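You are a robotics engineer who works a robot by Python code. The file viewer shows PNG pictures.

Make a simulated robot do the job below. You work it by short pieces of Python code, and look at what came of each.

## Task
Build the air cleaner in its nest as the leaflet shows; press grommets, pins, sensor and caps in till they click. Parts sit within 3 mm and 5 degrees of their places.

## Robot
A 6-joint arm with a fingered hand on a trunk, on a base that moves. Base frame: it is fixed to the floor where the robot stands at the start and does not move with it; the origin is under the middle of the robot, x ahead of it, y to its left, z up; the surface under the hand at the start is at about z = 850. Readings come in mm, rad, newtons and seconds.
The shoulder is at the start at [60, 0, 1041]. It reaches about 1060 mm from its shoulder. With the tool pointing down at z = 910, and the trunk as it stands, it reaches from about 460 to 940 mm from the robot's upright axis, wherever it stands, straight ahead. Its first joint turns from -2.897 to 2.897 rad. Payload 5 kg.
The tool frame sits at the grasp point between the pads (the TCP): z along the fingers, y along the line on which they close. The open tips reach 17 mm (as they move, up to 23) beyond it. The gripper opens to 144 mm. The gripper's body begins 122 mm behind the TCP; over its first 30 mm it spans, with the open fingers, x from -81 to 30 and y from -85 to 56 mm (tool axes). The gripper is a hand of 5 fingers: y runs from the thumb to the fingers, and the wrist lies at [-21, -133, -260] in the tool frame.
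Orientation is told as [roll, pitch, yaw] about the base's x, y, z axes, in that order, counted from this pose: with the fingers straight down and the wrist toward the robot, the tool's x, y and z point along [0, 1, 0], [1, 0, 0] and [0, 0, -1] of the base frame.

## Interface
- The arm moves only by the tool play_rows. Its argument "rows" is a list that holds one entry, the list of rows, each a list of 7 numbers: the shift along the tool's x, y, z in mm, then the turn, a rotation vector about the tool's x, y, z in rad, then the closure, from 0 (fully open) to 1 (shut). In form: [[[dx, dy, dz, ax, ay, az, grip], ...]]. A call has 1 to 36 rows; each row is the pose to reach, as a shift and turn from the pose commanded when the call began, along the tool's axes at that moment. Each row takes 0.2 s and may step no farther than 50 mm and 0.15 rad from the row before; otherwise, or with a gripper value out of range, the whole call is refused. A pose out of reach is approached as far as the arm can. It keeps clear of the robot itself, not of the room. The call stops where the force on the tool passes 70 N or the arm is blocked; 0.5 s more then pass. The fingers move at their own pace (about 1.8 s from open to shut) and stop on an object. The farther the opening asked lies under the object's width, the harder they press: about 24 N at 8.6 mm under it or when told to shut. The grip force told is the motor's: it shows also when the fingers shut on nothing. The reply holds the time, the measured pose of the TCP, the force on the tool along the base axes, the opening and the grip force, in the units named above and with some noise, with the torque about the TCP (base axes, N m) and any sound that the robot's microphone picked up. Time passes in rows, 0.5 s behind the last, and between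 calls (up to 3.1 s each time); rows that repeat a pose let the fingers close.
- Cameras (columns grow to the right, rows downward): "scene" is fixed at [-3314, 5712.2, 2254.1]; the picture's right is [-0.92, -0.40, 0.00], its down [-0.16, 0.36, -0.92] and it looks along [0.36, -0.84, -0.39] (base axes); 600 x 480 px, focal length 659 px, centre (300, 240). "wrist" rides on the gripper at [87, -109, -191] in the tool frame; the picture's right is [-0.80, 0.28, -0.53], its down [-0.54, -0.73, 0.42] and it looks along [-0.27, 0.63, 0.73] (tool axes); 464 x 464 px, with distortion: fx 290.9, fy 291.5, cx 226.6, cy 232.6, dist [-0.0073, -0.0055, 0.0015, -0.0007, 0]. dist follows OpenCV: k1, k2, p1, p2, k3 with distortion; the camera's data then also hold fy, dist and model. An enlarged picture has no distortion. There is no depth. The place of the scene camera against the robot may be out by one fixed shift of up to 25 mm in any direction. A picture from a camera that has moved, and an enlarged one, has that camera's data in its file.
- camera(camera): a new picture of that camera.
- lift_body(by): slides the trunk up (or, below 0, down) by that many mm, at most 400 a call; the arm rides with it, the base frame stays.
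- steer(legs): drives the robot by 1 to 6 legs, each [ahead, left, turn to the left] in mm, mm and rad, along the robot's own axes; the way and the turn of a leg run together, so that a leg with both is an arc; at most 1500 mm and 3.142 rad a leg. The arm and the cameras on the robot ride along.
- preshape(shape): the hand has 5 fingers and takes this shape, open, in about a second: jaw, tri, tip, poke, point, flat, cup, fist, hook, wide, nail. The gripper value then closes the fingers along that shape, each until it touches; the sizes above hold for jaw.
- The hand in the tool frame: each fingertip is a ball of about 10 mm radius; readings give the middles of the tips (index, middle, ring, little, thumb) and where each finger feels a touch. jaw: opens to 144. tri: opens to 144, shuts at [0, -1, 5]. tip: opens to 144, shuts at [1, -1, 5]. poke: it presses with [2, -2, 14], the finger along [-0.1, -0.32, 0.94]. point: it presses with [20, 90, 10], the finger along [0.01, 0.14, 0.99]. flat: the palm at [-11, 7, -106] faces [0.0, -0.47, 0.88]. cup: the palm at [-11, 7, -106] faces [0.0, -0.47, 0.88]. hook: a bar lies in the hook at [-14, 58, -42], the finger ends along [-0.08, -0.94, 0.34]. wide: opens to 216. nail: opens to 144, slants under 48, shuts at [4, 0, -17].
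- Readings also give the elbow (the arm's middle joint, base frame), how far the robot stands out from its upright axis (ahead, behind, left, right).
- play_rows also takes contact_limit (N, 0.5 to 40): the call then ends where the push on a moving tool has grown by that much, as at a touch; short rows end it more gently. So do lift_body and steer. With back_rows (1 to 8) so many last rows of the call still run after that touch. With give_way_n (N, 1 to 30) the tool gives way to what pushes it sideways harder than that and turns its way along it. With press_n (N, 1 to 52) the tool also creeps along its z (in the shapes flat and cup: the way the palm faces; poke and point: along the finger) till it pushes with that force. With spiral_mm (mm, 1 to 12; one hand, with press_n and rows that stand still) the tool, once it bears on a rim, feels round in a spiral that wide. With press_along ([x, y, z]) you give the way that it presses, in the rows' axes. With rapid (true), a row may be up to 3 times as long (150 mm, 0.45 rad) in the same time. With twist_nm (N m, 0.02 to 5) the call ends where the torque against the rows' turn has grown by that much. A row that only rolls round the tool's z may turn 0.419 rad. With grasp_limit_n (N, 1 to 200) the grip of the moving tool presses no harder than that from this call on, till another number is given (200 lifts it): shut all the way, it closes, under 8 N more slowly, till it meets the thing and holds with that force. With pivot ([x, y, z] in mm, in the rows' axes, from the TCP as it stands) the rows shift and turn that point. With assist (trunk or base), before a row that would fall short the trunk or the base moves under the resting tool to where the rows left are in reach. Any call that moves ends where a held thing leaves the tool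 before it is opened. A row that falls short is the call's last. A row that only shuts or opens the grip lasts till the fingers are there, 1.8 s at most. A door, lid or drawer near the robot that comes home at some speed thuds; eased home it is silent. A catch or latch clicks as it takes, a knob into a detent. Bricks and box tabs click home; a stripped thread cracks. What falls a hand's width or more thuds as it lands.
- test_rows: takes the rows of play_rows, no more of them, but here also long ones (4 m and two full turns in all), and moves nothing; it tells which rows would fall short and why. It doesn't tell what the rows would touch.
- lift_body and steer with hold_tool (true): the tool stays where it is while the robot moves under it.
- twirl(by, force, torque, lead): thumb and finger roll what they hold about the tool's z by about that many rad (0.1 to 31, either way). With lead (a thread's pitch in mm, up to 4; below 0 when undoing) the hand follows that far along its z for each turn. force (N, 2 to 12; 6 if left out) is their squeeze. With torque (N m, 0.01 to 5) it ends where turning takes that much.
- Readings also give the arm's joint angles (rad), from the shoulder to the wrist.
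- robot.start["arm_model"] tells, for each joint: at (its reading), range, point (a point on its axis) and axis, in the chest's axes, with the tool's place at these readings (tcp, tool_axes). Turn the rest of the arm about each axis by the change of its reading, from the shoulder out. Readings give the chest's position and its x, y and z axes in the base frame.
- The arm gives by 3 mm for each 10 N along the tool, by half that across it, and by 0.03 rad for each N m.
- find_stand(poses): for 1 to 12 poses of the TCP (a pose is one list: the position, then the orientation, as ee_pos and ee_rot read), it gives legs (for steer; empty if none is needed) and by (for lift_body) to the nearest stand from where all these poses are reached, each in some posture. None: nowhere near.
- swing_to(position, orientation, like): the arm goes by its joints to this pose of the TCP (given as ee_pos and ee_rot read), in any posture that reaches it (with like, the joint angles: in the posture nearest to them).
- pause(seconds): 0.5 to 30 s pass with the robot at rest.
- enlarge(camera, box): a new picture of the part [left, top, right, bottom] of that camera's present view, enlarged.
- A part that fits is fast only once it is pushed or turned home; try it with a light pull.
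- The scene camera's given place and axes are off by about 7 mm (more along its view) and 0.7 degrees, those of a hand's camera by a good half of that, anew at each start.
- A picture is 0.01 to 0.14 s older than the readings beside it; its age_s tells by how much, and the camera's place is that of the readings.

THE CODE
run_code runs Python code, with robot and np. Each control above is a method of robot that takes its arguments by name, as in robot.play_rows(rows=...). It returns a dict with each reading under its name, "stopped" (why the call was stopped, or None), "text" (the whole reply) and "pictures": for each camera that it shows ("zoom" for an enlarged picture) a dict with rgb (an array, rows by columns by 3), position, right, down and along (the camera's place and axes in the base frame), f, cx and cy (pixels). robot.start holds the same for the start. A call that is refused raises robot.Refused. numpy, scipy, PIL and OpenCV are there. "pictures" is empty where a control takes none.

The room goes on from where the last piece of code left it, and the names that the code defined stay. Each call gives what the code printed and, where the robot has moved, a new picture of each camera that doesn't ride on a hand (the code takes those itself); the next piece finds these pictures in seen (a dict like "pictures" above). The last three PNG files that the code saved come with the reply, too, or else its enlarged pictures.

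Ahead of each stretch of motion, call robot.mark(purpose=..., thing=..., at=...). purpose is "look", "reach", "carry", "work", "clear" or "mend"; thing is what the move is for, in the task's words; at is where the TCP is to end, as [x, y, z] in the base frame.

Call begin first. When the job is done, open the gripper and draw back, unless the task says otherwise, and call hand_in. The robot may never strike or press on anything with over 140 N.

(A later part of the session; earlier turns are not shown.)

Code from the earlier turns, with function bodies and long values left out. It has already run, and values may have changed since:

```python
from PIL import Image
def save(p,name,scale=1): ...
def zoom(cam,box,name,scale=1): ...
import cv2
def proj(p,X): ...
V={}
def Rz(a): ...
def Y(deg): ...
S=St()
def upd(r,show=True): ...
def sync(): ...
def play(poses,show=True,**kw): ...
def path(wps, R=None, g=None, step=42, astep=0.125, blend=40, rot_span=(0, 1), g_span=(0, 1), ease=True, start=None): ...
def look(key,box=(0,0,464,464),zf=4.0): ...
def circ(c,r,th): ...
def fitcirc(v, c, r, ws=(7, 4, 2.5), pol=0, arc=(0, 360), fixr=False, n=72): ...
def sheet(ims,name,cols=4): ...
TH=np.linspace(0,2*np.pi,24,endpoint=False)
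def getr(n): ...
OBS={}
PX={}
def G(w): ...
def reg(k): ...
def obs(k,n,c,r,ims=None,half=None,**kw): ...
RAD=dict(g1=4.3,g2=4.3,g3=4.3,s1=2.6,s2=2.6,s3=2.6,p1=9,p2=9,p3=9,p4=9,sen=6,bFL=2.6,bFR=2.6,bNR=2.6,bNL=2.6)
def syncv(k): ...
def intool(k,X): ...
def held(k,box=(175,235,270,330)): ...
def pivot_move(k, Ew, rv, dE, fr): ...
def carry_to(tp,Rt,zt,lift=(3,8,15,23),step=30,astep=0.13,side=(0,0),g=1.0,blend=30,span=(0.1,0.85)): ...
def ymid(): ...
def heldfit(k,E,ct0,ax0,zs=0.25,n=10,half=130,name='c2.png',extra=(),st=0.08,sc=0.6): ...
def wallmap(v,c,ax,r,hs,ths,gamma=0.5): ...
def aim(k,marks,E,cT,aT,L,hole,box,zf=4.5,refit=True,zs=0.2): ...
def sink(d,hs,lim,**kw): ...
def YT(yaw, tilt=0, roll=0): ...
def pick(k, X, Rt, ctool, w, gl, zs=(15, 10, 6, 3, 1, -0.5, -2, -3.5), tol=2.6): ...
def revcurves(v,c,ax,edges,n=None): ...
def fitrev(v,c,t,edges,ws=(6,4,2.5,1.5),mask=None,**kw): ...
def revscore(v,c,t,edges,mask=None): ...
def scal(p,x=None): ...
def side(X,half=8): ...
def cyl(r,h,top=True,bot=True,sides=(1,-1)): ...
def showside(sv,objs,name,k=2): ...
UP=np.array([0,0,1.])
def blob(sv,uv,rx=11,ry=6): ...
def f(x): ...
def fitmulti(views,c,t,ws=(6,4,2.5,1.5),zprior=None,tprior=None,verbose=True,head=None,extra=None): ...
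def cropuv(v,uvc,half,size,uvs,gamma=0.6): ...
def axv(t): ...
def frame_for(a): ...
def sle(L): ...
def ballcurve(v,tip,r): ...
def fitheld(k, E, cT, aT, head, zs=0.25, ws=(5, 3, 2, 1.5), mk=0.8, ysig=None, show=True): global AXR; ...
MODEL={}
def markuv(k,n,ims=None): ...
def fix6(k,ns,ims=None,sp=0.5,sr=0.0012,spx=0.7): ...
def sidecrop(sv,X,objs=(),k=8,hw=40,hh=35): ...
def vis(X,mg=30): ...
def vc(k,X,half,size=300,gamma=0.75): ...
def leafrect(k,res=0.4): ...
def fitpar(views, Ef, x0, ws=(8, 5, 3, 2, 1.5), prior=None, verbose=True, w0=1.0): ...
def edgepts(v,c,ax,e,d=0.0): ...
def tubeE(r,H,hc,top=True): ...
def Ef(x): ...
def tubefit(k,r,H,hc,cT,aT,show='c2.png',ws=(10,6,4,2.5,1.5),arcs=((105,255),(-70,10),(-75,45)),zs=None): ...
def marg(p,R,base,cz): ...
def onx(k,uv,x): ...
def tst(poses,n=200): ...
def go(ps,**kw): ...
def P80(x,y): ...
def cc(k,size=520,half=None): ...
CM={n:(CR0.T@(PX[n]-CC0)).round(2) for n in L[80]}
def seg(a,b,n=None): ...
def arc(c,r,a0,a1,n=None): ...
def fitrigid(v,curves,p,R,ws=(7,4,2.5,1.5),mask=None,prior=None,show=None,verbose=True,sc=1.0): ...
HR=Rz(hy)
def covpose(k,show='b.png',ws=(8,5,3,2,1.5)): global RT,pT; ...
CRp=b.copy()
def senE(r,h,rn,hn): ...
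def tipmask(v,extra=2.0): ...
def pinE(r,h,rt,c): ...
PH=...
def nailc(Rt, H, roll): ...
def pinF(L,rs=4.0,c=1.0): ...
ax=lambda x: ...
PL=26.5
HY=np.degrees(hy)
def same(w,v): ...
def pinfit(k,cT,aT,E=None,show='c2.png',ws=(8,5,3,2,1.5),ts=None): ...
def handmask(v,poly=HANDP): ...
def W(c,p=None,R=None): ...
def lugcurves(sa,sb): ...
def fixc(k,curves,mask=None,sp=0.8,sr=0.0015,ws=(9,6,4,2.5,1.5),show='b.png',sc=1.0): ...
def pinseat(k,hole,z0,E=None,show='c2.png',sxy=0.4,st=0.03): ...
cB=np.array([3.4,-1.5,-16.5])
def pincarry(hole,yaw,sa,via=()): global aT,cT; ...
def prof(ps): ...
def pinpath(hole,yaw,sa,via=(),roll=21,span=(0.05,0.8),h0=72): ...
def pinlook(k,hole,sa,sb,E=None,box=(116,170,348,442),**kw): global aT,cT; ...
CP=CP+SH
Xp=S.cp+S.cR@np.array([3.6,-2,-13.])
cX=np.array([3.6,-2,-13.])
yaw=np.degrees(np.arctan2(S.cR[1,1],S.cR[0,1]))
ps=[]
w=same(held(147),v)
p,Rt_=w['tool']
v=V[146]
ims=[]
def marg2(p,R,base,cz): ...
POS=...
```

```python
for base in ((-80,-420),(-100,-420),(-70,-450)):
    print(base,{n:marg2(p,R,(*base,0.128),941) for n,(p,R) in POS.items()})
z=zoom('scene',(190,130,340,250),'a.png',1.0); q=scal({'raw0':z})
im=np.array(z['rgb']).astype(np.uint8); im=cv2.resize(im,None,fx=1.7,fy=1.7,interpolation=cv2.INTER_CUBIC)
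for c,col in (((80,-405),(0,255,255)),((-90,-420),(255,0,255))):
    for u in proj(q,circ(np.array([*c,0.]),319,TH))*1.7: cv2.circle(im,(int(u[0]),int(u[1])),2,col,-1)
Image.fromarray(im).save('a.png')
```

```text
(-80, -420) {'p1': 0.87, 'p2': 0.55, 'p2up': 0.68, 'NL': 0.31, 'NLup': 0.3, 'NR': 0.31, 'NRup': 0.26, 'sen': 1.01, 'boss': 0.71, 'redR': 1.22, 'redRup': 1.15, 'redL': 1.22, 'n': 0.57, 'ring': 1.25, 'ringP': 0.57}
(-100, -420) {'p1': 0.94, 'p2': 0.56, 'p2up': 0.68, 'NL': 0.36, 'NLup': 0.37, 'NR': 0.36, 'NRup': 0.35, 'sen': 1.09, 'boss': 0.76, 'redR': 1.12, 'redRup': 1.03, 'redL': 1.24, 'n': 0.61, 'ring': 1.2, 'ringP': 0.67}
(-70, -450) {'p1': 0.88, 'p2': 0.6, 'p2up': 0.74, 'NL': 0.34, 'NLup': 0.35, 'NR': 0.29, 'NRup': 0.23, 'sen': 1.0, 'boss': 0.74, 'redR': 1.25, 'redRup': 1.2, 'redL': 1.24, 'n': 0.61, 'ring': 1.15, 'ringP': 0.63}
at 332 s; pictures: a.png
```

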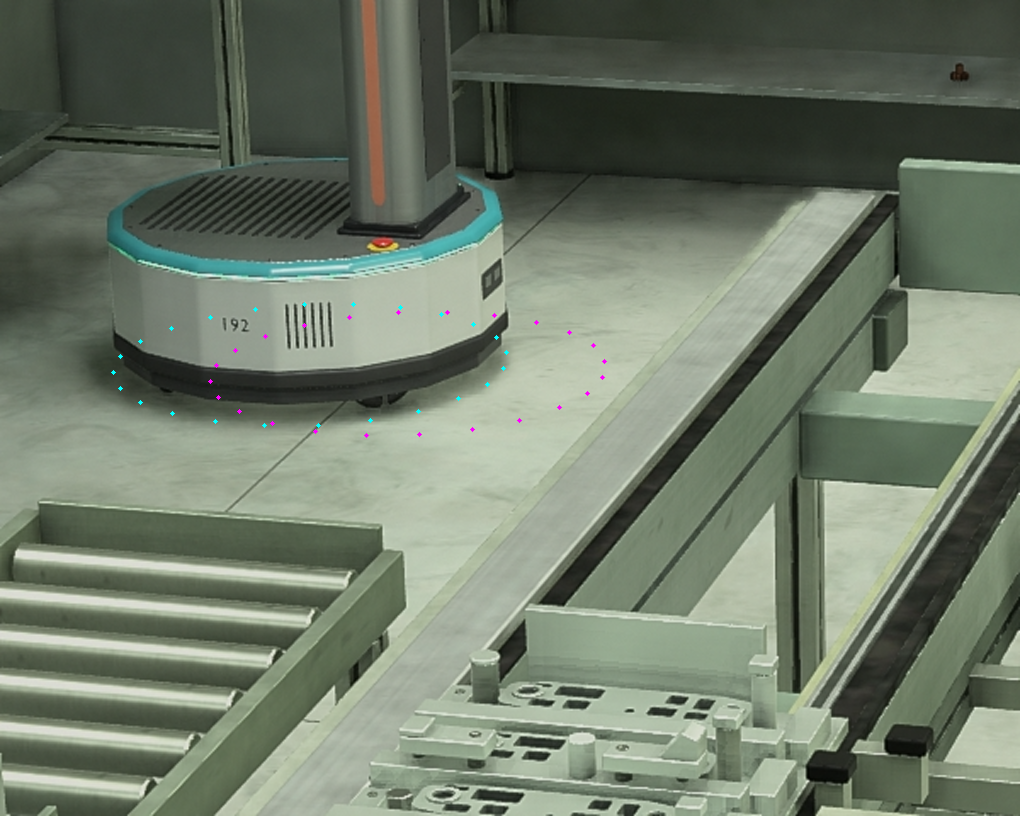

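```python
robot.mark(purpose='clear',thing='yellow pin',at=[500,-88,950])
syncv(146); p0=S.cp.copy()
st=[(p0+[0,0,-0.3],S.cR,1.0)]+[(p0+[0.3,0,0.5],S.cR,G(22))]*2+[(p0+HR@[1,0,7],S.cR,G(24)),(p0+HR@[4,0,16],S.cR,G(25))]
Rt=YT(52,-1.5,25); cT=cB+Rt.T@[0,0,10.3-12.1]; aT=Rt.T@UP; t=PX['p1']-Rt@cT
ps=path([p0+HR@[60,-10,30],np.array([590,-150,940.]),t+[-6,0,45],t+[0,0,34]],R=Rt,g=G(28),step=30,astep=0.135,blend=25,rot_span=(0.12,0.92),start=st[-1])
print(prof(st+ps)[::3]); tx=tst(st+ps); print(len(ps),tx); assert tx.startswith('every')
r=play(st,show=False,grasp_limit_n=5)
robot.mark(purpose='reach',thing='yellow pin',at=[float(q) for q in t.round()])
r=go(ps)
leg=Rz(-0.128)@np.array([-85-80.1,-420+405.1,0]); r=upd(robot.steer(legs=[[float(leg[0]),float(leg[1]),0.0]],hold_tool=True)); sync()
print(S.r['robot x, y, heading'],S.r['chest position'])
v=look(148,box=(36,150,308,442)); reg(148); save(v,'a.png',0.8)
```

```text
[[-0.76  0.48  1.37 -1.44  2.64  0.9   0.  ]
 [-0.76  0.48  1.35 -1.48  2.68  0.86  0.  ]
 [-0.73  0.52  1.26 -1.6   2.72  0.69  0.  ]
 [-0.78  0.43  1.37 -1.45  2.29  0.72  0.  ]
 [-0.78  0.27  1.61 -1.33  1.85  0.73  0.  ]
 [-0.74  0.08  1.84 -1.24  1.42  0.65  0.  ]
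 [-0.63 -0.07  2.03 -1.09  0.95  0.47  0.  ]
 [-0.44 -0.14  2.14 -0.65  0.51 -0.07  0.  ]
 [-0.34 -0.09  2.14 -0.2   0.36 -0.59  0.  ]]
20 every row is in reach
ee_pos: [642.0, -165.6, 899.7] | ee_rot: [-0.438, -0.022, 0.922] | wrist_force: [0.0, -0.5, -0.1] | width: 26.7 | gripper_force: 0.1 | fingertips: [[2.7, 24.1, -15.2], [-11.4, -4.5, -67.8], [-35.4, -9.1, -78.4], [-51.3, -10.8, -87.7], [2.9, -24.9, -17.2]] | joint angles: [-0.335, -0.094, 0.0, 2.145, -0.195, 0.36, -0.606] | joints allow a turn about the tool's z of: [0.0, 0.0]
20 rows; off [-0.5  1.4 -1.6]
ee_pos: [640.2, -165.0, 899.1] | ee_rot: [-0.438, -0.022, 0.922] | wrist_force: [0.1, 0.1, 0.5] | width: 26.7 | gripper_force: 0.1 | fingertips: [[2.7, 24.1, -15.2], [-11.4, -4.5, -67.8], [-35.4, -9.1, -78.4], [-51.3, -10.8, -87.7], [2.9, -24.9, -17.2]] | joint angles: [-0.225, 0.328, 0.0, 1.635, 0.0, 0.463, -0.916]
[-86.2, -419.9, 0.131] [-87.3, -417.7, 941.8]
at 342 s; pictures: scene, a.png
```

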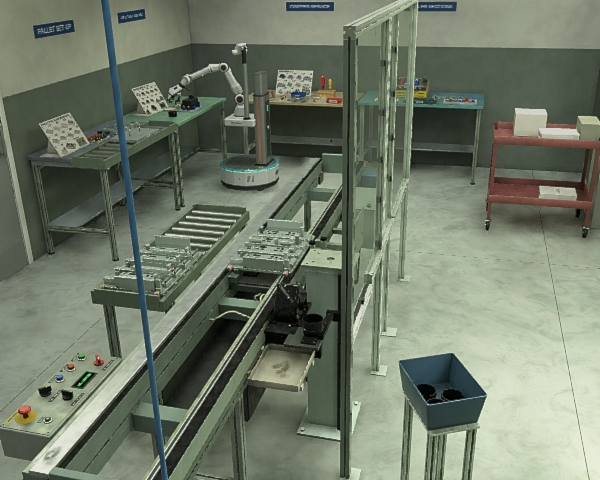

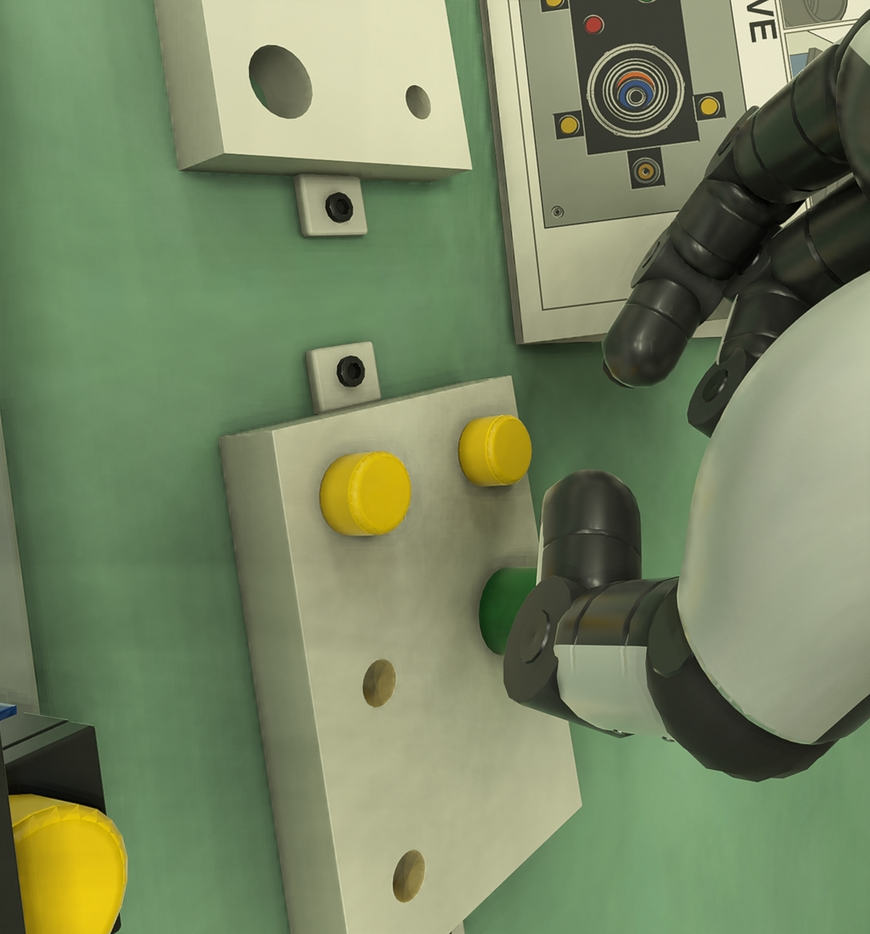

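```python
BASE=(-86.5,-419.5,0.13); CZ=941.5
ims=[]; fix6(148,['p1','p2','t3'],ims,sp=1.5,sr=0.002); print(intool(148,PX['p1']))
CAM=np.array([87,-113,-193.])
for yaw,ro in ((52,25),(52,21),(45,25),(60,25)):
    Rt=YT(yaw,-1.5,ro); t=PX['p1']-Rt@cT; c=t+Rt@CAM; print(yaw,ro,c.round(),'from spigot',(c-PX['cspig']).round())
for yaw in (98,105,85):
    Rt=YT(yaw,-1.5,25); t=PX['p2']-Rt@cT; c=t+Rt@CAM; print('p2',yaw,c.round(),'from spigot',(c-PX['cspig']).round())
c=V[148]['position']; sv=side(np.array(c)+[30,0,-20],half=9); im=showside(sv,(),None,2); q=scal(sv)
for X in (c,c+[0,0,-20],c+[0,0,20],PX['cspig']):
    u=proj(q,np.array(X))[0]*2; cv2.circle(im,(int(u[0]),int(u[1])),3,(255,0,255),-1)
Image.fromarray(im).save('a.png')
```

```text
fix [ 1.29  0.09 -0.58] [-0.0007 -0.0007  0.0006] px [[0.4, -0.2], [-0.2, -0.1], [-0.1, 0.3]]
[16.   -2.93 14.92]
52 25 [ 444. -162. 1003.] from spigot [16. 25. 19.]
52 21 [ 451. -168. 1013.] from spigot [23. 20. 29.]
45 25 [ 446. -139. 1003.] from spigot [18. 48. 19.]
60 25 [ 446. -188. 1003.] from spigot [18. -1. 19.]
p2 98 [ 457. -304. 1003.] from spigot [  29. -117.   19.]
p2 105 [ 475. -319. 1003.] from spigot [  47. -132.   19.]
p2 85 [ 430. -271. 1003.] from spigot [  2. -84.  19.]
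at 342 s; pictures: a.png
```

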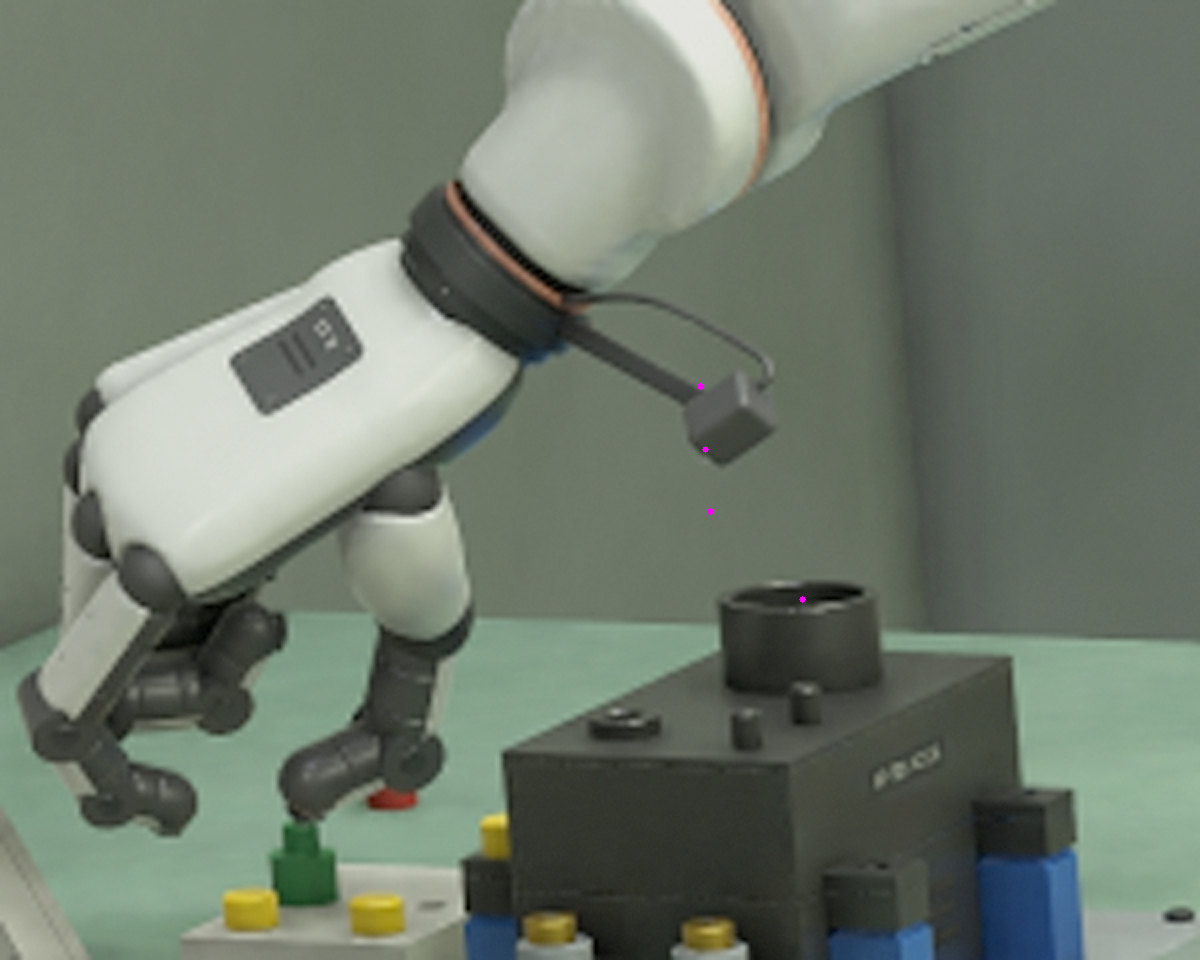

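```python
Rt=YT(51,-1.5,25); syncv(148); t=PX['p1']-Rt@cT
r=play([(t+[0,0,h],Rt,G(27)) for h in (27,19,13,12,12)])
v=look(149,box=(76,180,308,412)); reg(149); fix6(149,['p1','p2'],sp=1,sr=0.0015); print(intool(149,PX['p1']))
r=pick(149,PX['p1'],Rt,cT,27,4.5,zs=(8,5,2.5,.5,-1,-2.5,-4))
def nearpath(hole,yaw,via):
    p0=S.cp.copy(); up=[(p0+[0,0,h],S.cR,1.0) for h in (3,8,15,23,33)]
    Rn=YT(yaw,-1.5,25); tp=hole+[0,0,8]-Rn@(cT-PL*aT)
    ps=up+path([p0+[-5,0,125],*via,np.r_[(tp+HR@[-26,0,0])[:2],1003],tp+HR@[-14,0,14],tp],R=Rn,step=42,astep=0.13,blend=30,rot_span=(0.1,0.7),start=up[-1]); return ps+[ps[-1]]
CP=CP+[0.9,0.2,0]
for n in CM: PX[n]=CP+CRp@CM[n]
robot.mark(purpose='carry',thing='yellow pin',at=[361,-100,926])
ps=nearpath(PX['cNL'],HY+85,[np.array([500,-110,1003.])]); r=go(ps)
v=look(150,box=(96,130,348,464)); reg(150); fixc(150,lugcurves(-1,1),handmask(v),sp=1.5); save(v,'c.png',0.7)
w=same(held(151),v); cT,aT=pinfit(151,cT+[0,0,0.3],aT,ws=(14,10,6,4,2,1.5))
p,Rt_=w['tool']; print('tip from hole',p+Rt_@(cT-PL*aT)-PX['cNL'],p-S.cp)
```

```text
ee_pos: [641.3, -166.7, 880.7] | ee_rot: [-0.438, -0.023, 0.904] | wrist_force: [0.7, 0.1, -0.6] | width: 26.7 | gripper_force: 0.0 | fingertips: [[2.7, 24.1, -15.2], [-11.4, -4.5, -67.8], [-35.4, -9.1, -78.4], [-51.3, -10.8, -87.7], [2.9, -24.9, -17.2]] | joint angles: [-0.227, 0.347, 0.0, 1.66, -0.014, 0.412, -0.866] | joints allow a turn about the tool's z of: [0.0, -1.571]
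fix [ 0.09  0.58 -0.49] [-0.      0.0002 -0.0001] px [[-0.3, 0.0], [0.2, -0.1]]
[ 8.9  -1.65 -2.97]
ee_pos: [641.1, -167.5, 866.8] | ee_rot: [-0.429, -0.023, 0.895] | wrist_force: [0.6, -0.3, 0.5] | width: 26.7 | gripper_force: 0.1 | fingertips: [[3.3, 24.5, -16.0], [-11.4, -4.5, -67.8], [-35.4, -9.1, -78.4], [-51.3, -10.8, -87.7], [2.7, -24.7, -17.9]] | touch: [-, -, -, -, [11.4, -17.6, -7.5]] | joint angles: [-0.225, 0.361, 0.0, 1.669, 0.003, 0.384, -0.859] | joints allow a turn about the tool's z of: [0.0, -1.571] | stopped in row 7: the force on the tool changed by as much as was asked; the commanded pose now lies on the row's line, as far along as the tool got
from aim [-1.27 -0.31 -0.52]
ee_pos: [641.8, -168.8, 867.9] | ee_rot: [-0.429, -0.024, 0.895] | wrist_force: [-0.3, 0.2, 1.9] | mean force: [0.0, 0.45, 2.23] | width: 12.8 | gripper_force: 3.3 | fingertips: [[4.0, 14.7, -16.1], [-12.2, -4.9, -75.5], [-34.4, -10.2, -86.4], [-51.1, -9.0, -94.0], [2.6, -20.0, -17.9]] | touch: [[5.7, 8.1, -12.9], -, -, -, [3.3, -10.6, -14.0]] | joint angles: [-0.223, 0.361, 0.0, 1.672, 0.009, 0.382, -0.864] | joints allow a turn about the tool's z of: [0.0, -1.571]
ee_pos: [363.7, -98.2, 940.0] | ee_rot: [-0.436, -0.024, 1.625] | wrist_force: [0.8, 0.1, 0.0] | width: 11.6 | gripper_force: 3.0 | fingertips: [[4.1, 14.9, -14.8], [-12.5, -5.0, -77.0], [-34.8, -7.8, -87.1], [-52.0, -10.1, -94.9], [4.4, -19.3, -18.3]] | touch: [[6.1, 7.0, -14.1], -, -, -, [3.9, -9.6, -13.5]] | joint angles: [-0.368, -0.236, 0.0, 2.178, 0.543, 0.77, -1.943] | joints allow a turn about the tool's z of: [0.524, -1.396]
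19 rows; off [ 0.2 -0.5  0.4]
fix [-0.5   1.44 -0.71] [ 0.0005 -0.0006  0.0001] {'hole': -0.0, 'out': -1.3, 's1': -0.3, 's2': 0.8, 'top': -0.2, 'seam': 0.3, 'lseam': 0.2}
top [353.59 -99.78 949.8 ] tilt [0.3 0.7] in tool [  4.85  -1.41 -14.41] [-0.427  0.036 -0.904]
tip from hole [-0.13650834  0.07702416  6.50368133] [ 0.42980109  0.22405095 -0.80818785]
at 351 s; pictures: scene, b.png, c.png, c2.png
```

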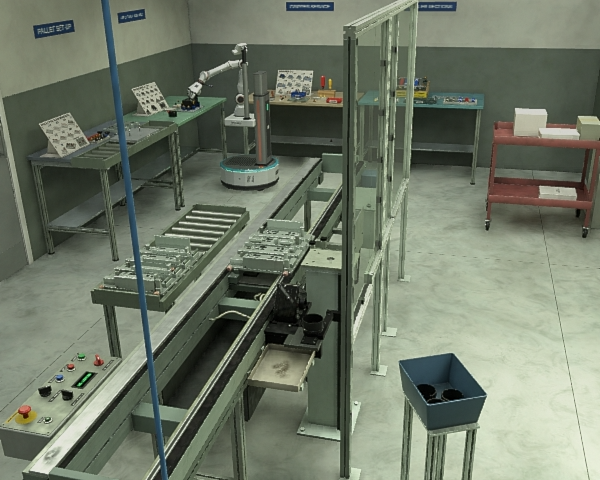

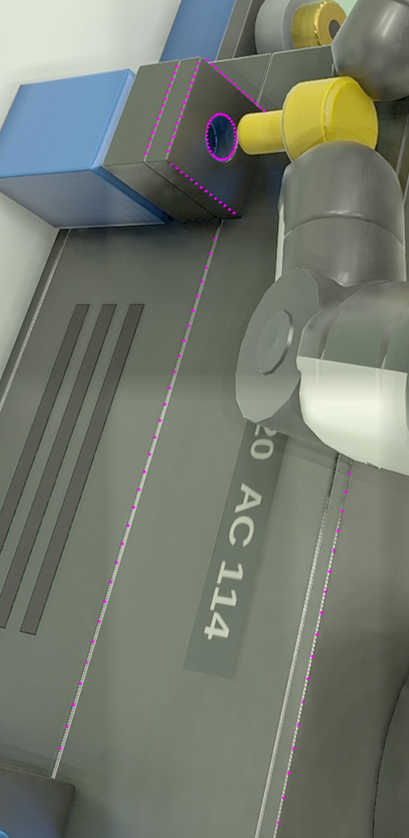

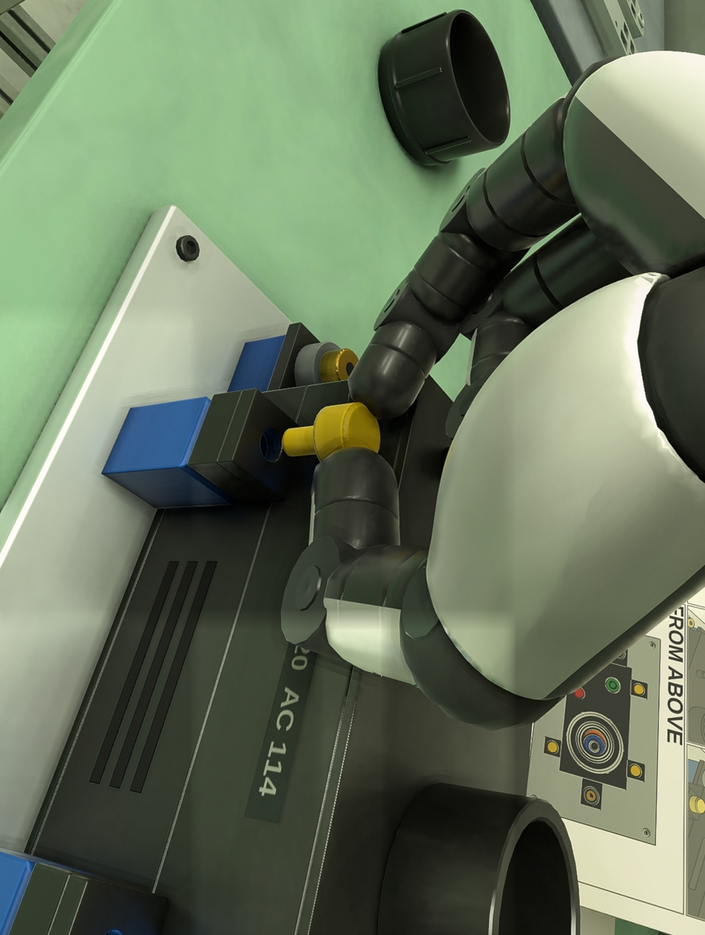

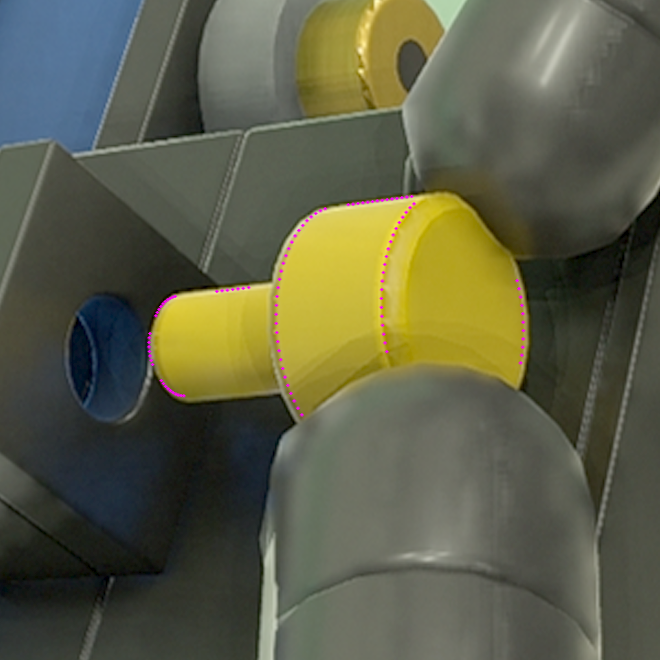

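```python
def pinF2(L,rs,c,rh=8.86,H=10.3,ch=1.2): return [('C',rh,-ch,-75,20,26),('C',rh,-ch,215,262,10),('C',rh-ch,0,160,200,10),('C',rh,-H,-80,30,30),('L',rh,-2.5,-9,-1),('C',rs,-L+c,-85,-50,8),('C',rs,-L+c,50,85,8),('C',rs-c,-L,-30,30,10),('L',rs,-17.5,-24,-1),('L',rs,-17.5,-24,1)]
w=V[151]; p,Rt_=w['tool']; c0=p+Rt_@cT; d=(c0-w['position'])/np.linalg.norm(c0-w['position']); ax=lambda x:np.r_[x[3:5],1]/np.linalg.norm(np.r_[x[3:5],1])
x=fitpar([(w,tipmask(w,0.8))],lambda x:[(x[:3],ax(x),pinF2(*x[5:]))],np.r_[c0,0,0,26.5,3.95,0.6,8.9,10.3,1.2],ws=(6,4,3,2,1.5),prior=lambda y:np.r_[(y[:3]-c0)@d/0.1,y[3:5]/0.03,(y[10]-1.2)/0.2])
print(np.degrees(x[3:5]),Rt_.T@(x[:3]-p)); tipw=x[:3]-x[5]*ax(x); print('tip',tipw-PX['cNL'])
c,rr,e=fitcirc(w,PX['cNL'],4.7,ws=(5,3,2),arc=(-130,130)); print('hole',(c-PX['cNL']).round(2),rr,e)
Image.fromarray(cropuv(w,proj(w,tipw+[0,0,8])[0],125,1000,np.vstack([fitpar.used[0],proj(w,circ(c,rr,TH))]),0.6)).save('a.png')
```

```text
par [353.79 -99.88 949.94   0.     0.    27.53   4.06   1.78   9.06  11.07   1.2 ] med 0.01
[0.03300517 0.28223996] [  4.61249058  -1.5204524  -14.45388369]
tip [0.17998278 0.14113743 5.60377472]
hole [ 0.39 -0.01  0.  ] 5.012737029116145 0.043974973094686565
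at 351 s; pictures: a.png
```

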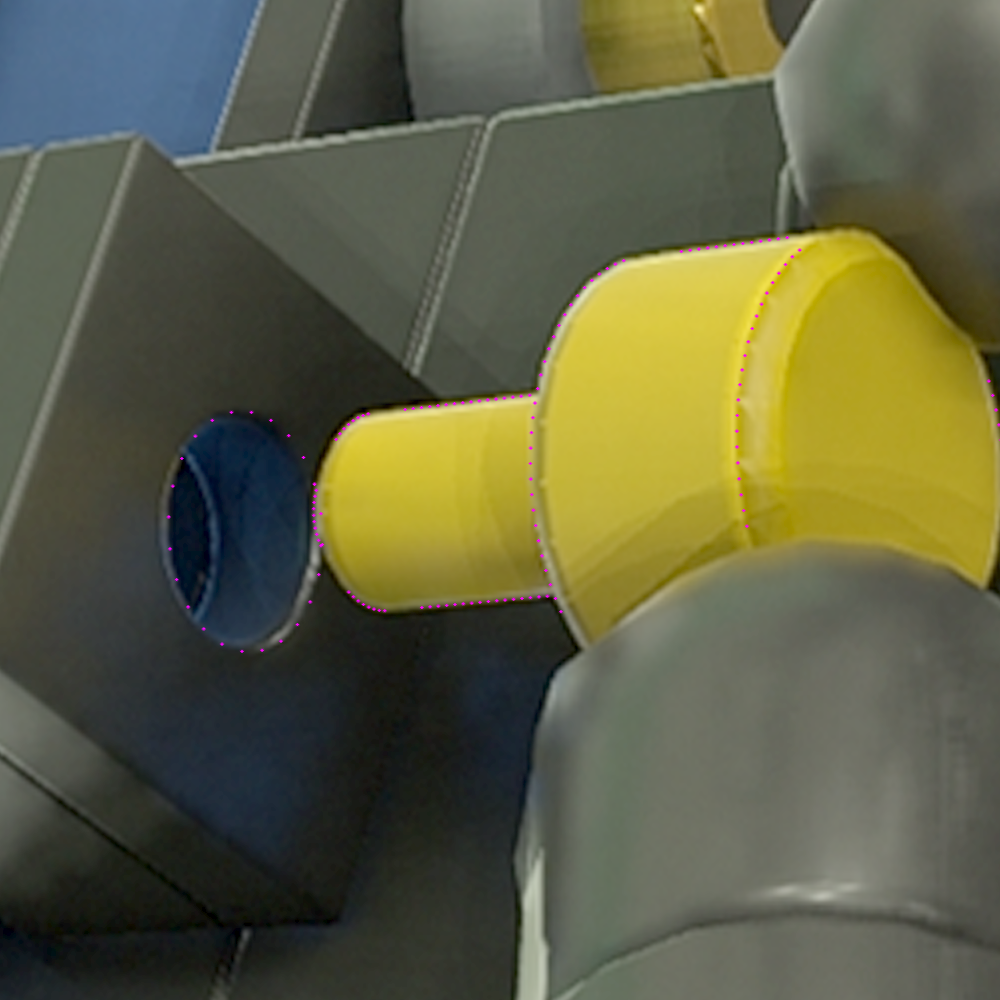

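```python
PF=pinF2(27.5,4.06,1.7,9.05,11.05,1.2); PL=27.5; cT=Rt_.T@(x[:3]-p); aT=Rt_.T@ax(x)
r=sink(np.array([0.0,0.1,0]),(2,3.6,5,6.2,7.5,9,10.5,12,13.5,15),3)
v=look(152,box=(116,170,348,442)); reg(152); fixc(152,lugcurves(-1,1),handmask(v),show=None,sp=1.2)
w=same(held(153),v); p,Rt_=w['tool']; X=pinseat(153,PX['cNL'],(p+Rt_@cT)[2],E=PF[:5])
```

```text
ee_pos: [363.0, -98.0, 927.3] | ee_rot: [-0.436, -0.024, 1.625] | wrist_force: [-0.3, -0.5, 0.6] | width: 12.3 | gripper_force: 3.1 | fingertips: [[4.6, 14.8, -16.3], [-12.1, -5.8, -76.3], [-34.8, -7.8, -87.1], [-52.0, -10.1, -94.9], [4.4, -19.3, -18.3]] | touch: [[5.9, 7.1, -14.3], -, -, -, [4.4, -10.0, -13.5]] | joint angles: [-0.368, -0.229, 0.0, 2.201, 0.578, 0.744, -1.969] | joints allow a turn about the tool's z of: [0.524, -1.396] | stopped in row 10: the force on the tool changed by as much as was asked; the commanded pose now lies on the row's line, as far along as the tool got
sank [ -0.53  -0.15 -12.33]
fix [-0.05  0.99 -0.73] [ 0.0007 -0.0005 -0.0001] {'hole': -0.3, 'out': -1.1, 's1': -0.9, 's2': 0.3, 'top': -0.3, 'seam': 0.1, 'lseam': 0.1}
top [-0.97 -0.27 21.93] tilt [-2.1 -0.6] in tool [  4.99  -1.86 -14.98]
at 353 s; pictures: scene, c2.png
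```

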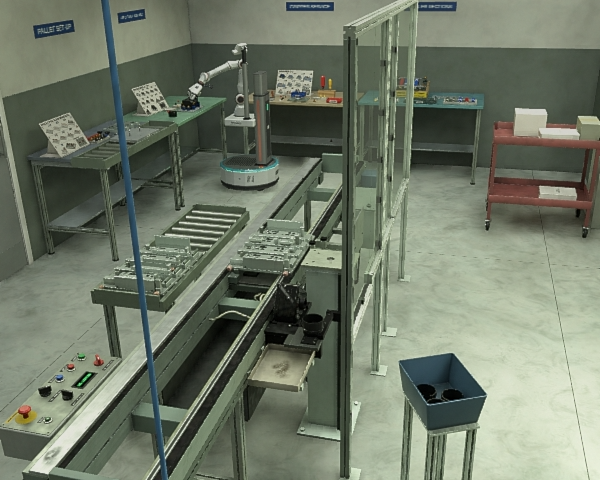

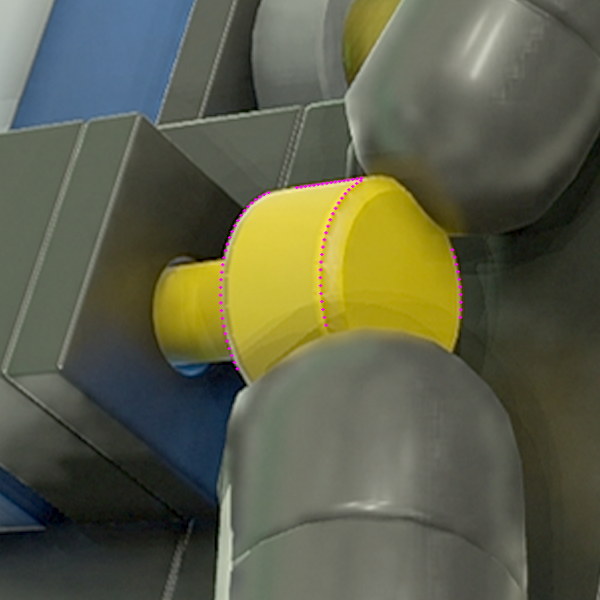

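```python
def pinpress(k,yaw0,yaw1,ro0,ro1,sh=(0,0)):
    syncv(k); cX=np.array([4.3,-1.6,-14.]); Xp=S.cp+S.cR@cX+[sh[0],sh[1],0]; ps=[]
    for f,h in ((0.35,0.3),(0.7,1.5),(1,3),(1,5),(1,7),(1,9),(1,11),(1,13),(1,15),(1,17),(1,19),(1,21),(1,23),(1,24)):
        Rn=YT(yaw0+(yaw1-yaw0)*f,-1.5,ro0+(ro1-ro0)*f); ps.append((Xp+[0,0,-h]-Rn@cX,Rn,1.0))
    return go(ps,contact_limit=22,grasp_limit_n=14)
robot.mark(purpose='work',thing='yellow pin',at=[364,-98,917])
r=pinpress(152,HY+85.3,HY+87,25,30,(0.7,0.2))
v=look(154,box=(96,130,348,464)); reg(154); fixc(154,lugcurves(-1,1),handmask(v),show=None,sp=1.2); save(v,'a.png',0.7)
w=same(held(155),v); p,Rt_=w['tool']; X=pinseat(155,PX['cNL'],(p+Rt_@cT)[2],E=PF[:5],st=0.01,sxy=0.2)
```

```text
ee_pos: [364.2, -98.6, 916.8] | ee_rot: [-0.527, -0.033, 1.667] | wrist_force: [-1.4, 0.0, 4.1] | width: 11.5 | gripper_force: 14.1 | fingertips: [[5.8, 14.1, -16.8], [-12.0, -2.6, -83.5], [-36.0, -6.2, -91.7], [-52.6, -7.8, -99.8], [2.5, -18.3, -18.4]] | touch: [[5.9, 6.7, -15.4], [-18.2, 29.8, -32.4], -, -, [5.6, -10.8, -15.3]] | joint angles: [-0.374, -0.25, 0.0, 2.274, 0.73, 0.649, -2.147] | joints allow a turn about the tool's z of: [0.524, -1.396] | heard: snap | stopped in row 14: the force on the tool changed by as much as was asked; the commanded pose now lies on the row's line, as far along as the tool got
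14 rows; off [-0.6 -1.5 12.6]
fix [ 0.68  2.13 -0.59] [ 0.0001 -0.0005  0.0004] {'hole': None, 'out': -1.5, 's1': -1.2, 's2': 0.3, 'top': -0.3, 'seam': 0.3, 'lseam': 0.3}
top [ 0.33  0.01 11.59] tilt [0.6 0.4] in tool [  4.39  -2.14 -15.96]
at 357 s; pictures: scene, a.png, c2.png
```

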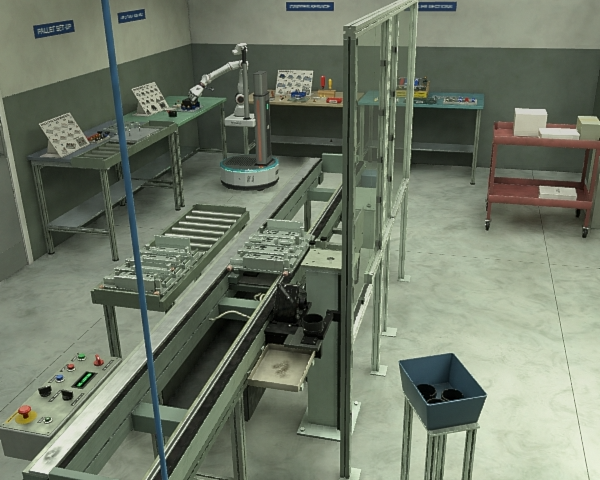

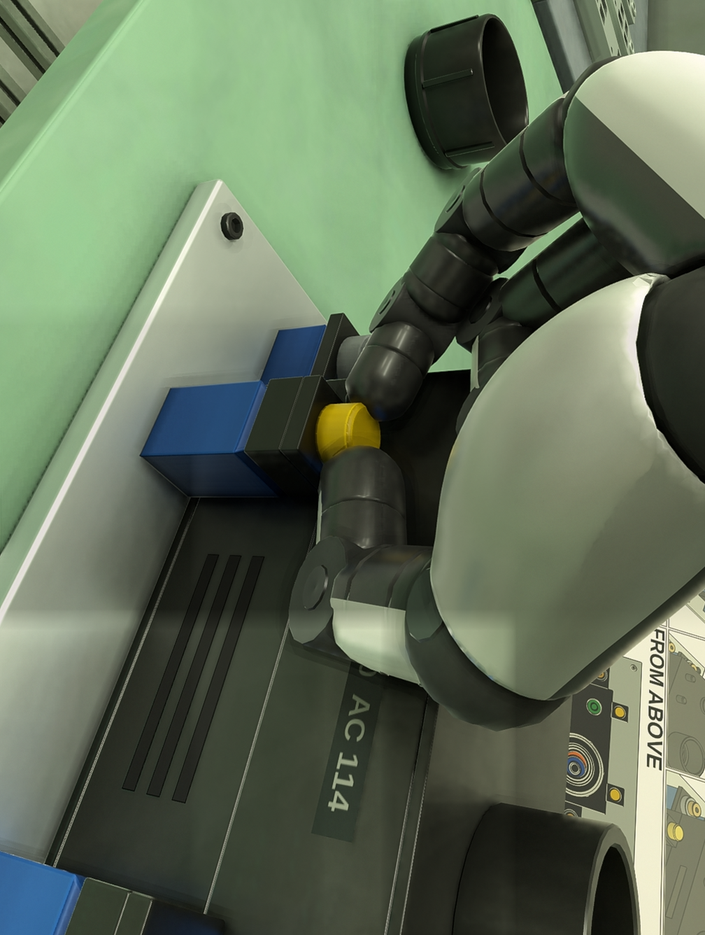

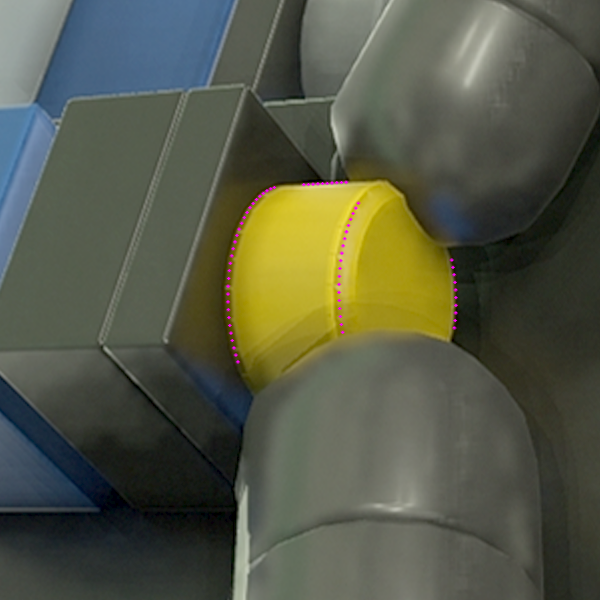

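```python
robot.mark(purpose='clear',thing='yellow pin',at=[350,-100,990])
syncv(154); p0=S.cp.copy()
st=[(p0+[0,0,0.2],S.cR,1.0)]+[(p0+[-0.5,0,1.2],S.cR,G(22))]*2+[(p0+HR@[-2,0,8],S.cR,G(24)),(p0+HR@[-6,0,20],S.cR,G(25))]
Rt=YT(HY+96,-1.5,25); cT=cB+Rt.T@[0,0,11.0-12.1]; aT=Rt.T@UP; P2=PX['p2']+[0,0,0.7]; t=P2-Rt@cT
ps=path([p0+HR@[-12,0,78],np.array([440,-112,1000.]),np.r_[t[:2]+[-25,8],985],t+[0,0,40],t+[0,0,13]],R=Rt,g=G(27),step=42,blend=32,rot_span=(0.2,0.8),start=st[-1]); ps+=[ps[-1]]
tx=tst(st+ps); print(len(ps),tx); assert tx.startswith('every')
r=play(st,show=False,grasp_limit_n=5)
robot.mark(purpose='reach',thing='yellow pin',at=[float(q) for q in t.round()])
r=go(ps)
v=look(156,box=(56,160,308,412)); reg(156); save(v,'a.png',0.8); ims=[]; fix6(156,['p2','t3'],ims,sp=1.2,sr=0.0015); print(intool(156,P2)); sheet(ims,'b.png',2)
```

```text
12 every row is in reach
ee_pos: [600.2, -166.6, 877.9] | ee_rot: [-0.434, -0.018, 1.819] | wrist_force: [-1.5, 1.1, -0.2] | width: 25.8 | gripper_force: 0.0 | fingertips: [[4.6, 24.5, -14.7], [-12.2, -6.4, -66.6], [-35.1, -9.7, -78.7], [-49.8, -12.3, -87.7], [3.3, -24.6, -17.6]] | joint angles: [-0.024, 0.44, 0.0, 1.529, 0.539, 1.185, -2.555] | joints allow a turn about the tool's z of: [1.047, -0.698]
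12 rows; off [ 2.  -2.3 -2.4]
fix [ 0.33  2.21 -1.15] [-0.0013 -0.0002 -0.0004] px [[0.6, -0.6], [-1.0, 0.9]]
[ 9.88 -0.94 -7.58]
at 361 s; pictures: scene, a.png, b.png
```

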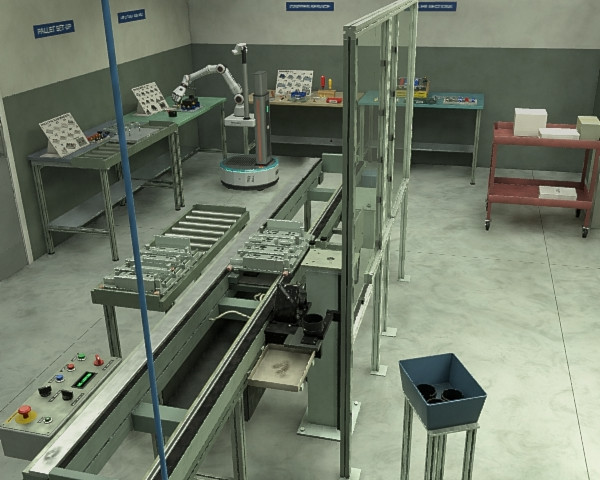

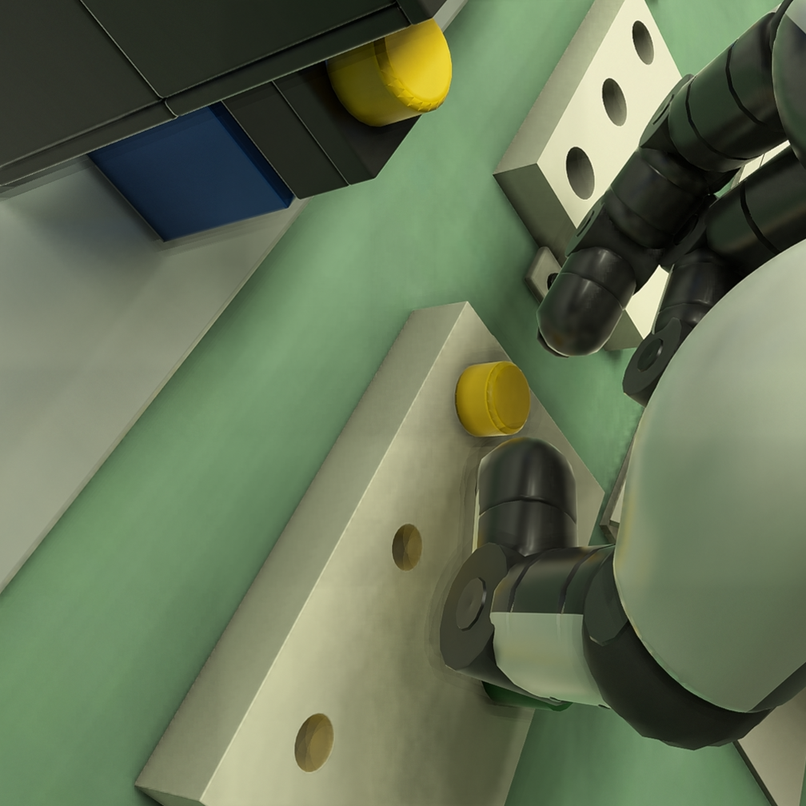

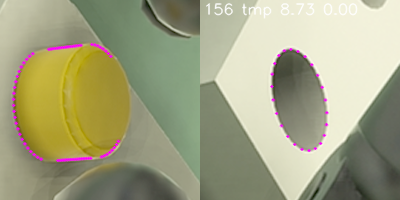

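```python
for n,m in (('q3','p3'),('q4','p4')):
    c,rr=obs(149,'tmp',np.r_[PX[m][:2],868.7],4.6,None,ws=(8,4,2)) if n=='q3' else obs(148,'tmp',np.r_[PX[m][:2],868.7],4.6,None,ws=(8,4,2)); PX[n]=c; RAD[n]=rr; print(n,c,rr)
OBS.pop((149,'tmp'),None); OBS.pop((148,'tmp'),None)
fix6(156,['p2','t3','q3','q4'],None,sp=1.5,sr=0.002); print(intool(156,P2))
r=pick(156,P2,Rt,cT,27,4.5,zs=(7,4.5,2.5,.5,-1,-2.5,-4))
robot.mark(purpose='carry',thing='yellow pin',at=[380,-217,926])
p0=S.cp.copy(); up=[(p0+[0,0,h],S.cR,1.0) for h in (3,8,15,23,33)]
Rn=YT(HY+96,-1.5,25); tp=PX['cNR']+[0,-1.5,8]-Rn@(cT-PL*aT)
ps=up+path([p0+[-5,-10,100],np.array([520,-245,995.]),np.array([400,-275,995.]),np.r_[(tp+HR@[-26,-8,0])[:2],985],tp+HR@[-12,0,14],tp],R=Rn,step=42,blend=30,start=up[-1]); ps+=[ps[-1]]
r=go(ps)
v=look(157,box=(96,130,348,464)); reg(157); fixc(157,lugcurves(-1,-1),handmask(v),sp=2,ws=(14,9,6,4,2.5,1.5)); save(v,'c.png',0.7)
w=same(held(158),v); cT,aT=pinfit(158,cT+[0,0,0.3],aT,ws=(14,10,6,4,2,1.5))
p,Rt_=w['tool']; print('tip from hole',p+Rt_@(cT-PL*aT)-PX['cNR'],p-S.cp)
```

```text
q3 [ 594.46399687 -209.98799854  868.7       ] 4.807981868353998
q4 [ 600.33647773 -251.14594068  868.7       ] 4.778367409381832
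fix [ 0.51  2.51 -1.35] [-0.0022 -0.0004 -0.0002] px [[0.4, -0.4], [-0.6, 0.6], [-0.2, -0.3], [0.2, 0.2]]
[10.02 -1.18 -7.87]
ee_pos: [595.4, -166.0, 867.3] | ee_rot: [-0.431, -0.024, 1.829] | wrist_force: [0.5, 0.1, 1.2] | width: 25.9 | gripper_force: 0.0 | fingertips: [[4.6, 24.5, -14.7], [-12.2, -6.4, -66.6], [-35.1, -9.7, -78.7], [-49.8, -12.3, -87.7], [2.7, -24.8, -17.7]] | touch: [-, -, -, -, [10.9, -17.9, -6.9]] | joint angles: [-0.021, 0.447, 0.0, 1.548, 0.557, 1.182, -2.583] | joints allow a turn about the tool's z of: [1.047, -0.698] | stopped in row 7: the force on the tool changed by as much as was asked; the commanded pose now lies on the row's line, as far along as the tool got
from aim [-2.79 -1.65  0.01]
ee_pos: [598.0, -166.8, 867.0] | ee_rot: [-0.431, -0.024, 1.829] | wrist_force: [-0.8, -0.6, 4.1] | mean force: [-0.18, -0.9, 3.06] | width: 16.4 | gripper_force: 4.8 | fingertips: [[4.3, 17.0, -16.4], [-12.0, -5.0, -79.4], [-36.4, -7.7, -87.8], [-51.6, -8.8, -97.2], [3.1, -17.4, -17.8]] | touch: [[5.8, 10.2, -11.3], -, -, -, [7.1, -10.2, -11.1]] | joint angles: [-0.021, 0.452, 0.0, 1.543, 0.559, 1.18, -2.585] | joints allow a turn about the tool's z of: [1.047, -0.698]
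ee_pos: [378.1, -218.3, 941.2] | ee_rot: [-0.431, -0.024, 1.827] | wrist_force: [0.3, -0.2, 0.5] | width: 13.3 | gripper_force: 3.7 | fingertips: [[3.9, 16.6, -16.1], [-12.7, -4.7, -78.0], [-35.2, -8.2, -88.8], [-51.6, -9.8, -96.2], [3.4, -18.1, -17.3]] | touch: [[3.8, 8.9, -13.9], -, -, -, [2.4, -9.0, -13.1]] | joint angles: [0.035, -0.225, 0.0, 2.166, 0.503, 1.272, -2.606] | joints allow a turn about the tool's z of: [0.873, -0.698]
18 rows; off [-0.8 -1.5  1.1]
fix [-0.81 -0.29 -0.31] [ 0.0005 -0.     -0.0005] {'hole': -0.0, 'out': 1.1, 's1': 0.6, 's2': -0.2, 'top': None, 'seam': -0.0, 'lseam': -0.2}
top [ 368.79 -222.91  953.85] tilt [ 1.  -1.6] in tool [  2.71  -1.03 -15.97] [-0.427 -0.006 -0.904]
tip from hole [-1.32754542 -2.5748162   9.42219168] [-1.64935006 -2.46901795  0.45356083]
at 370 s; pictures: scene, b.png, c.png, c2.png
```

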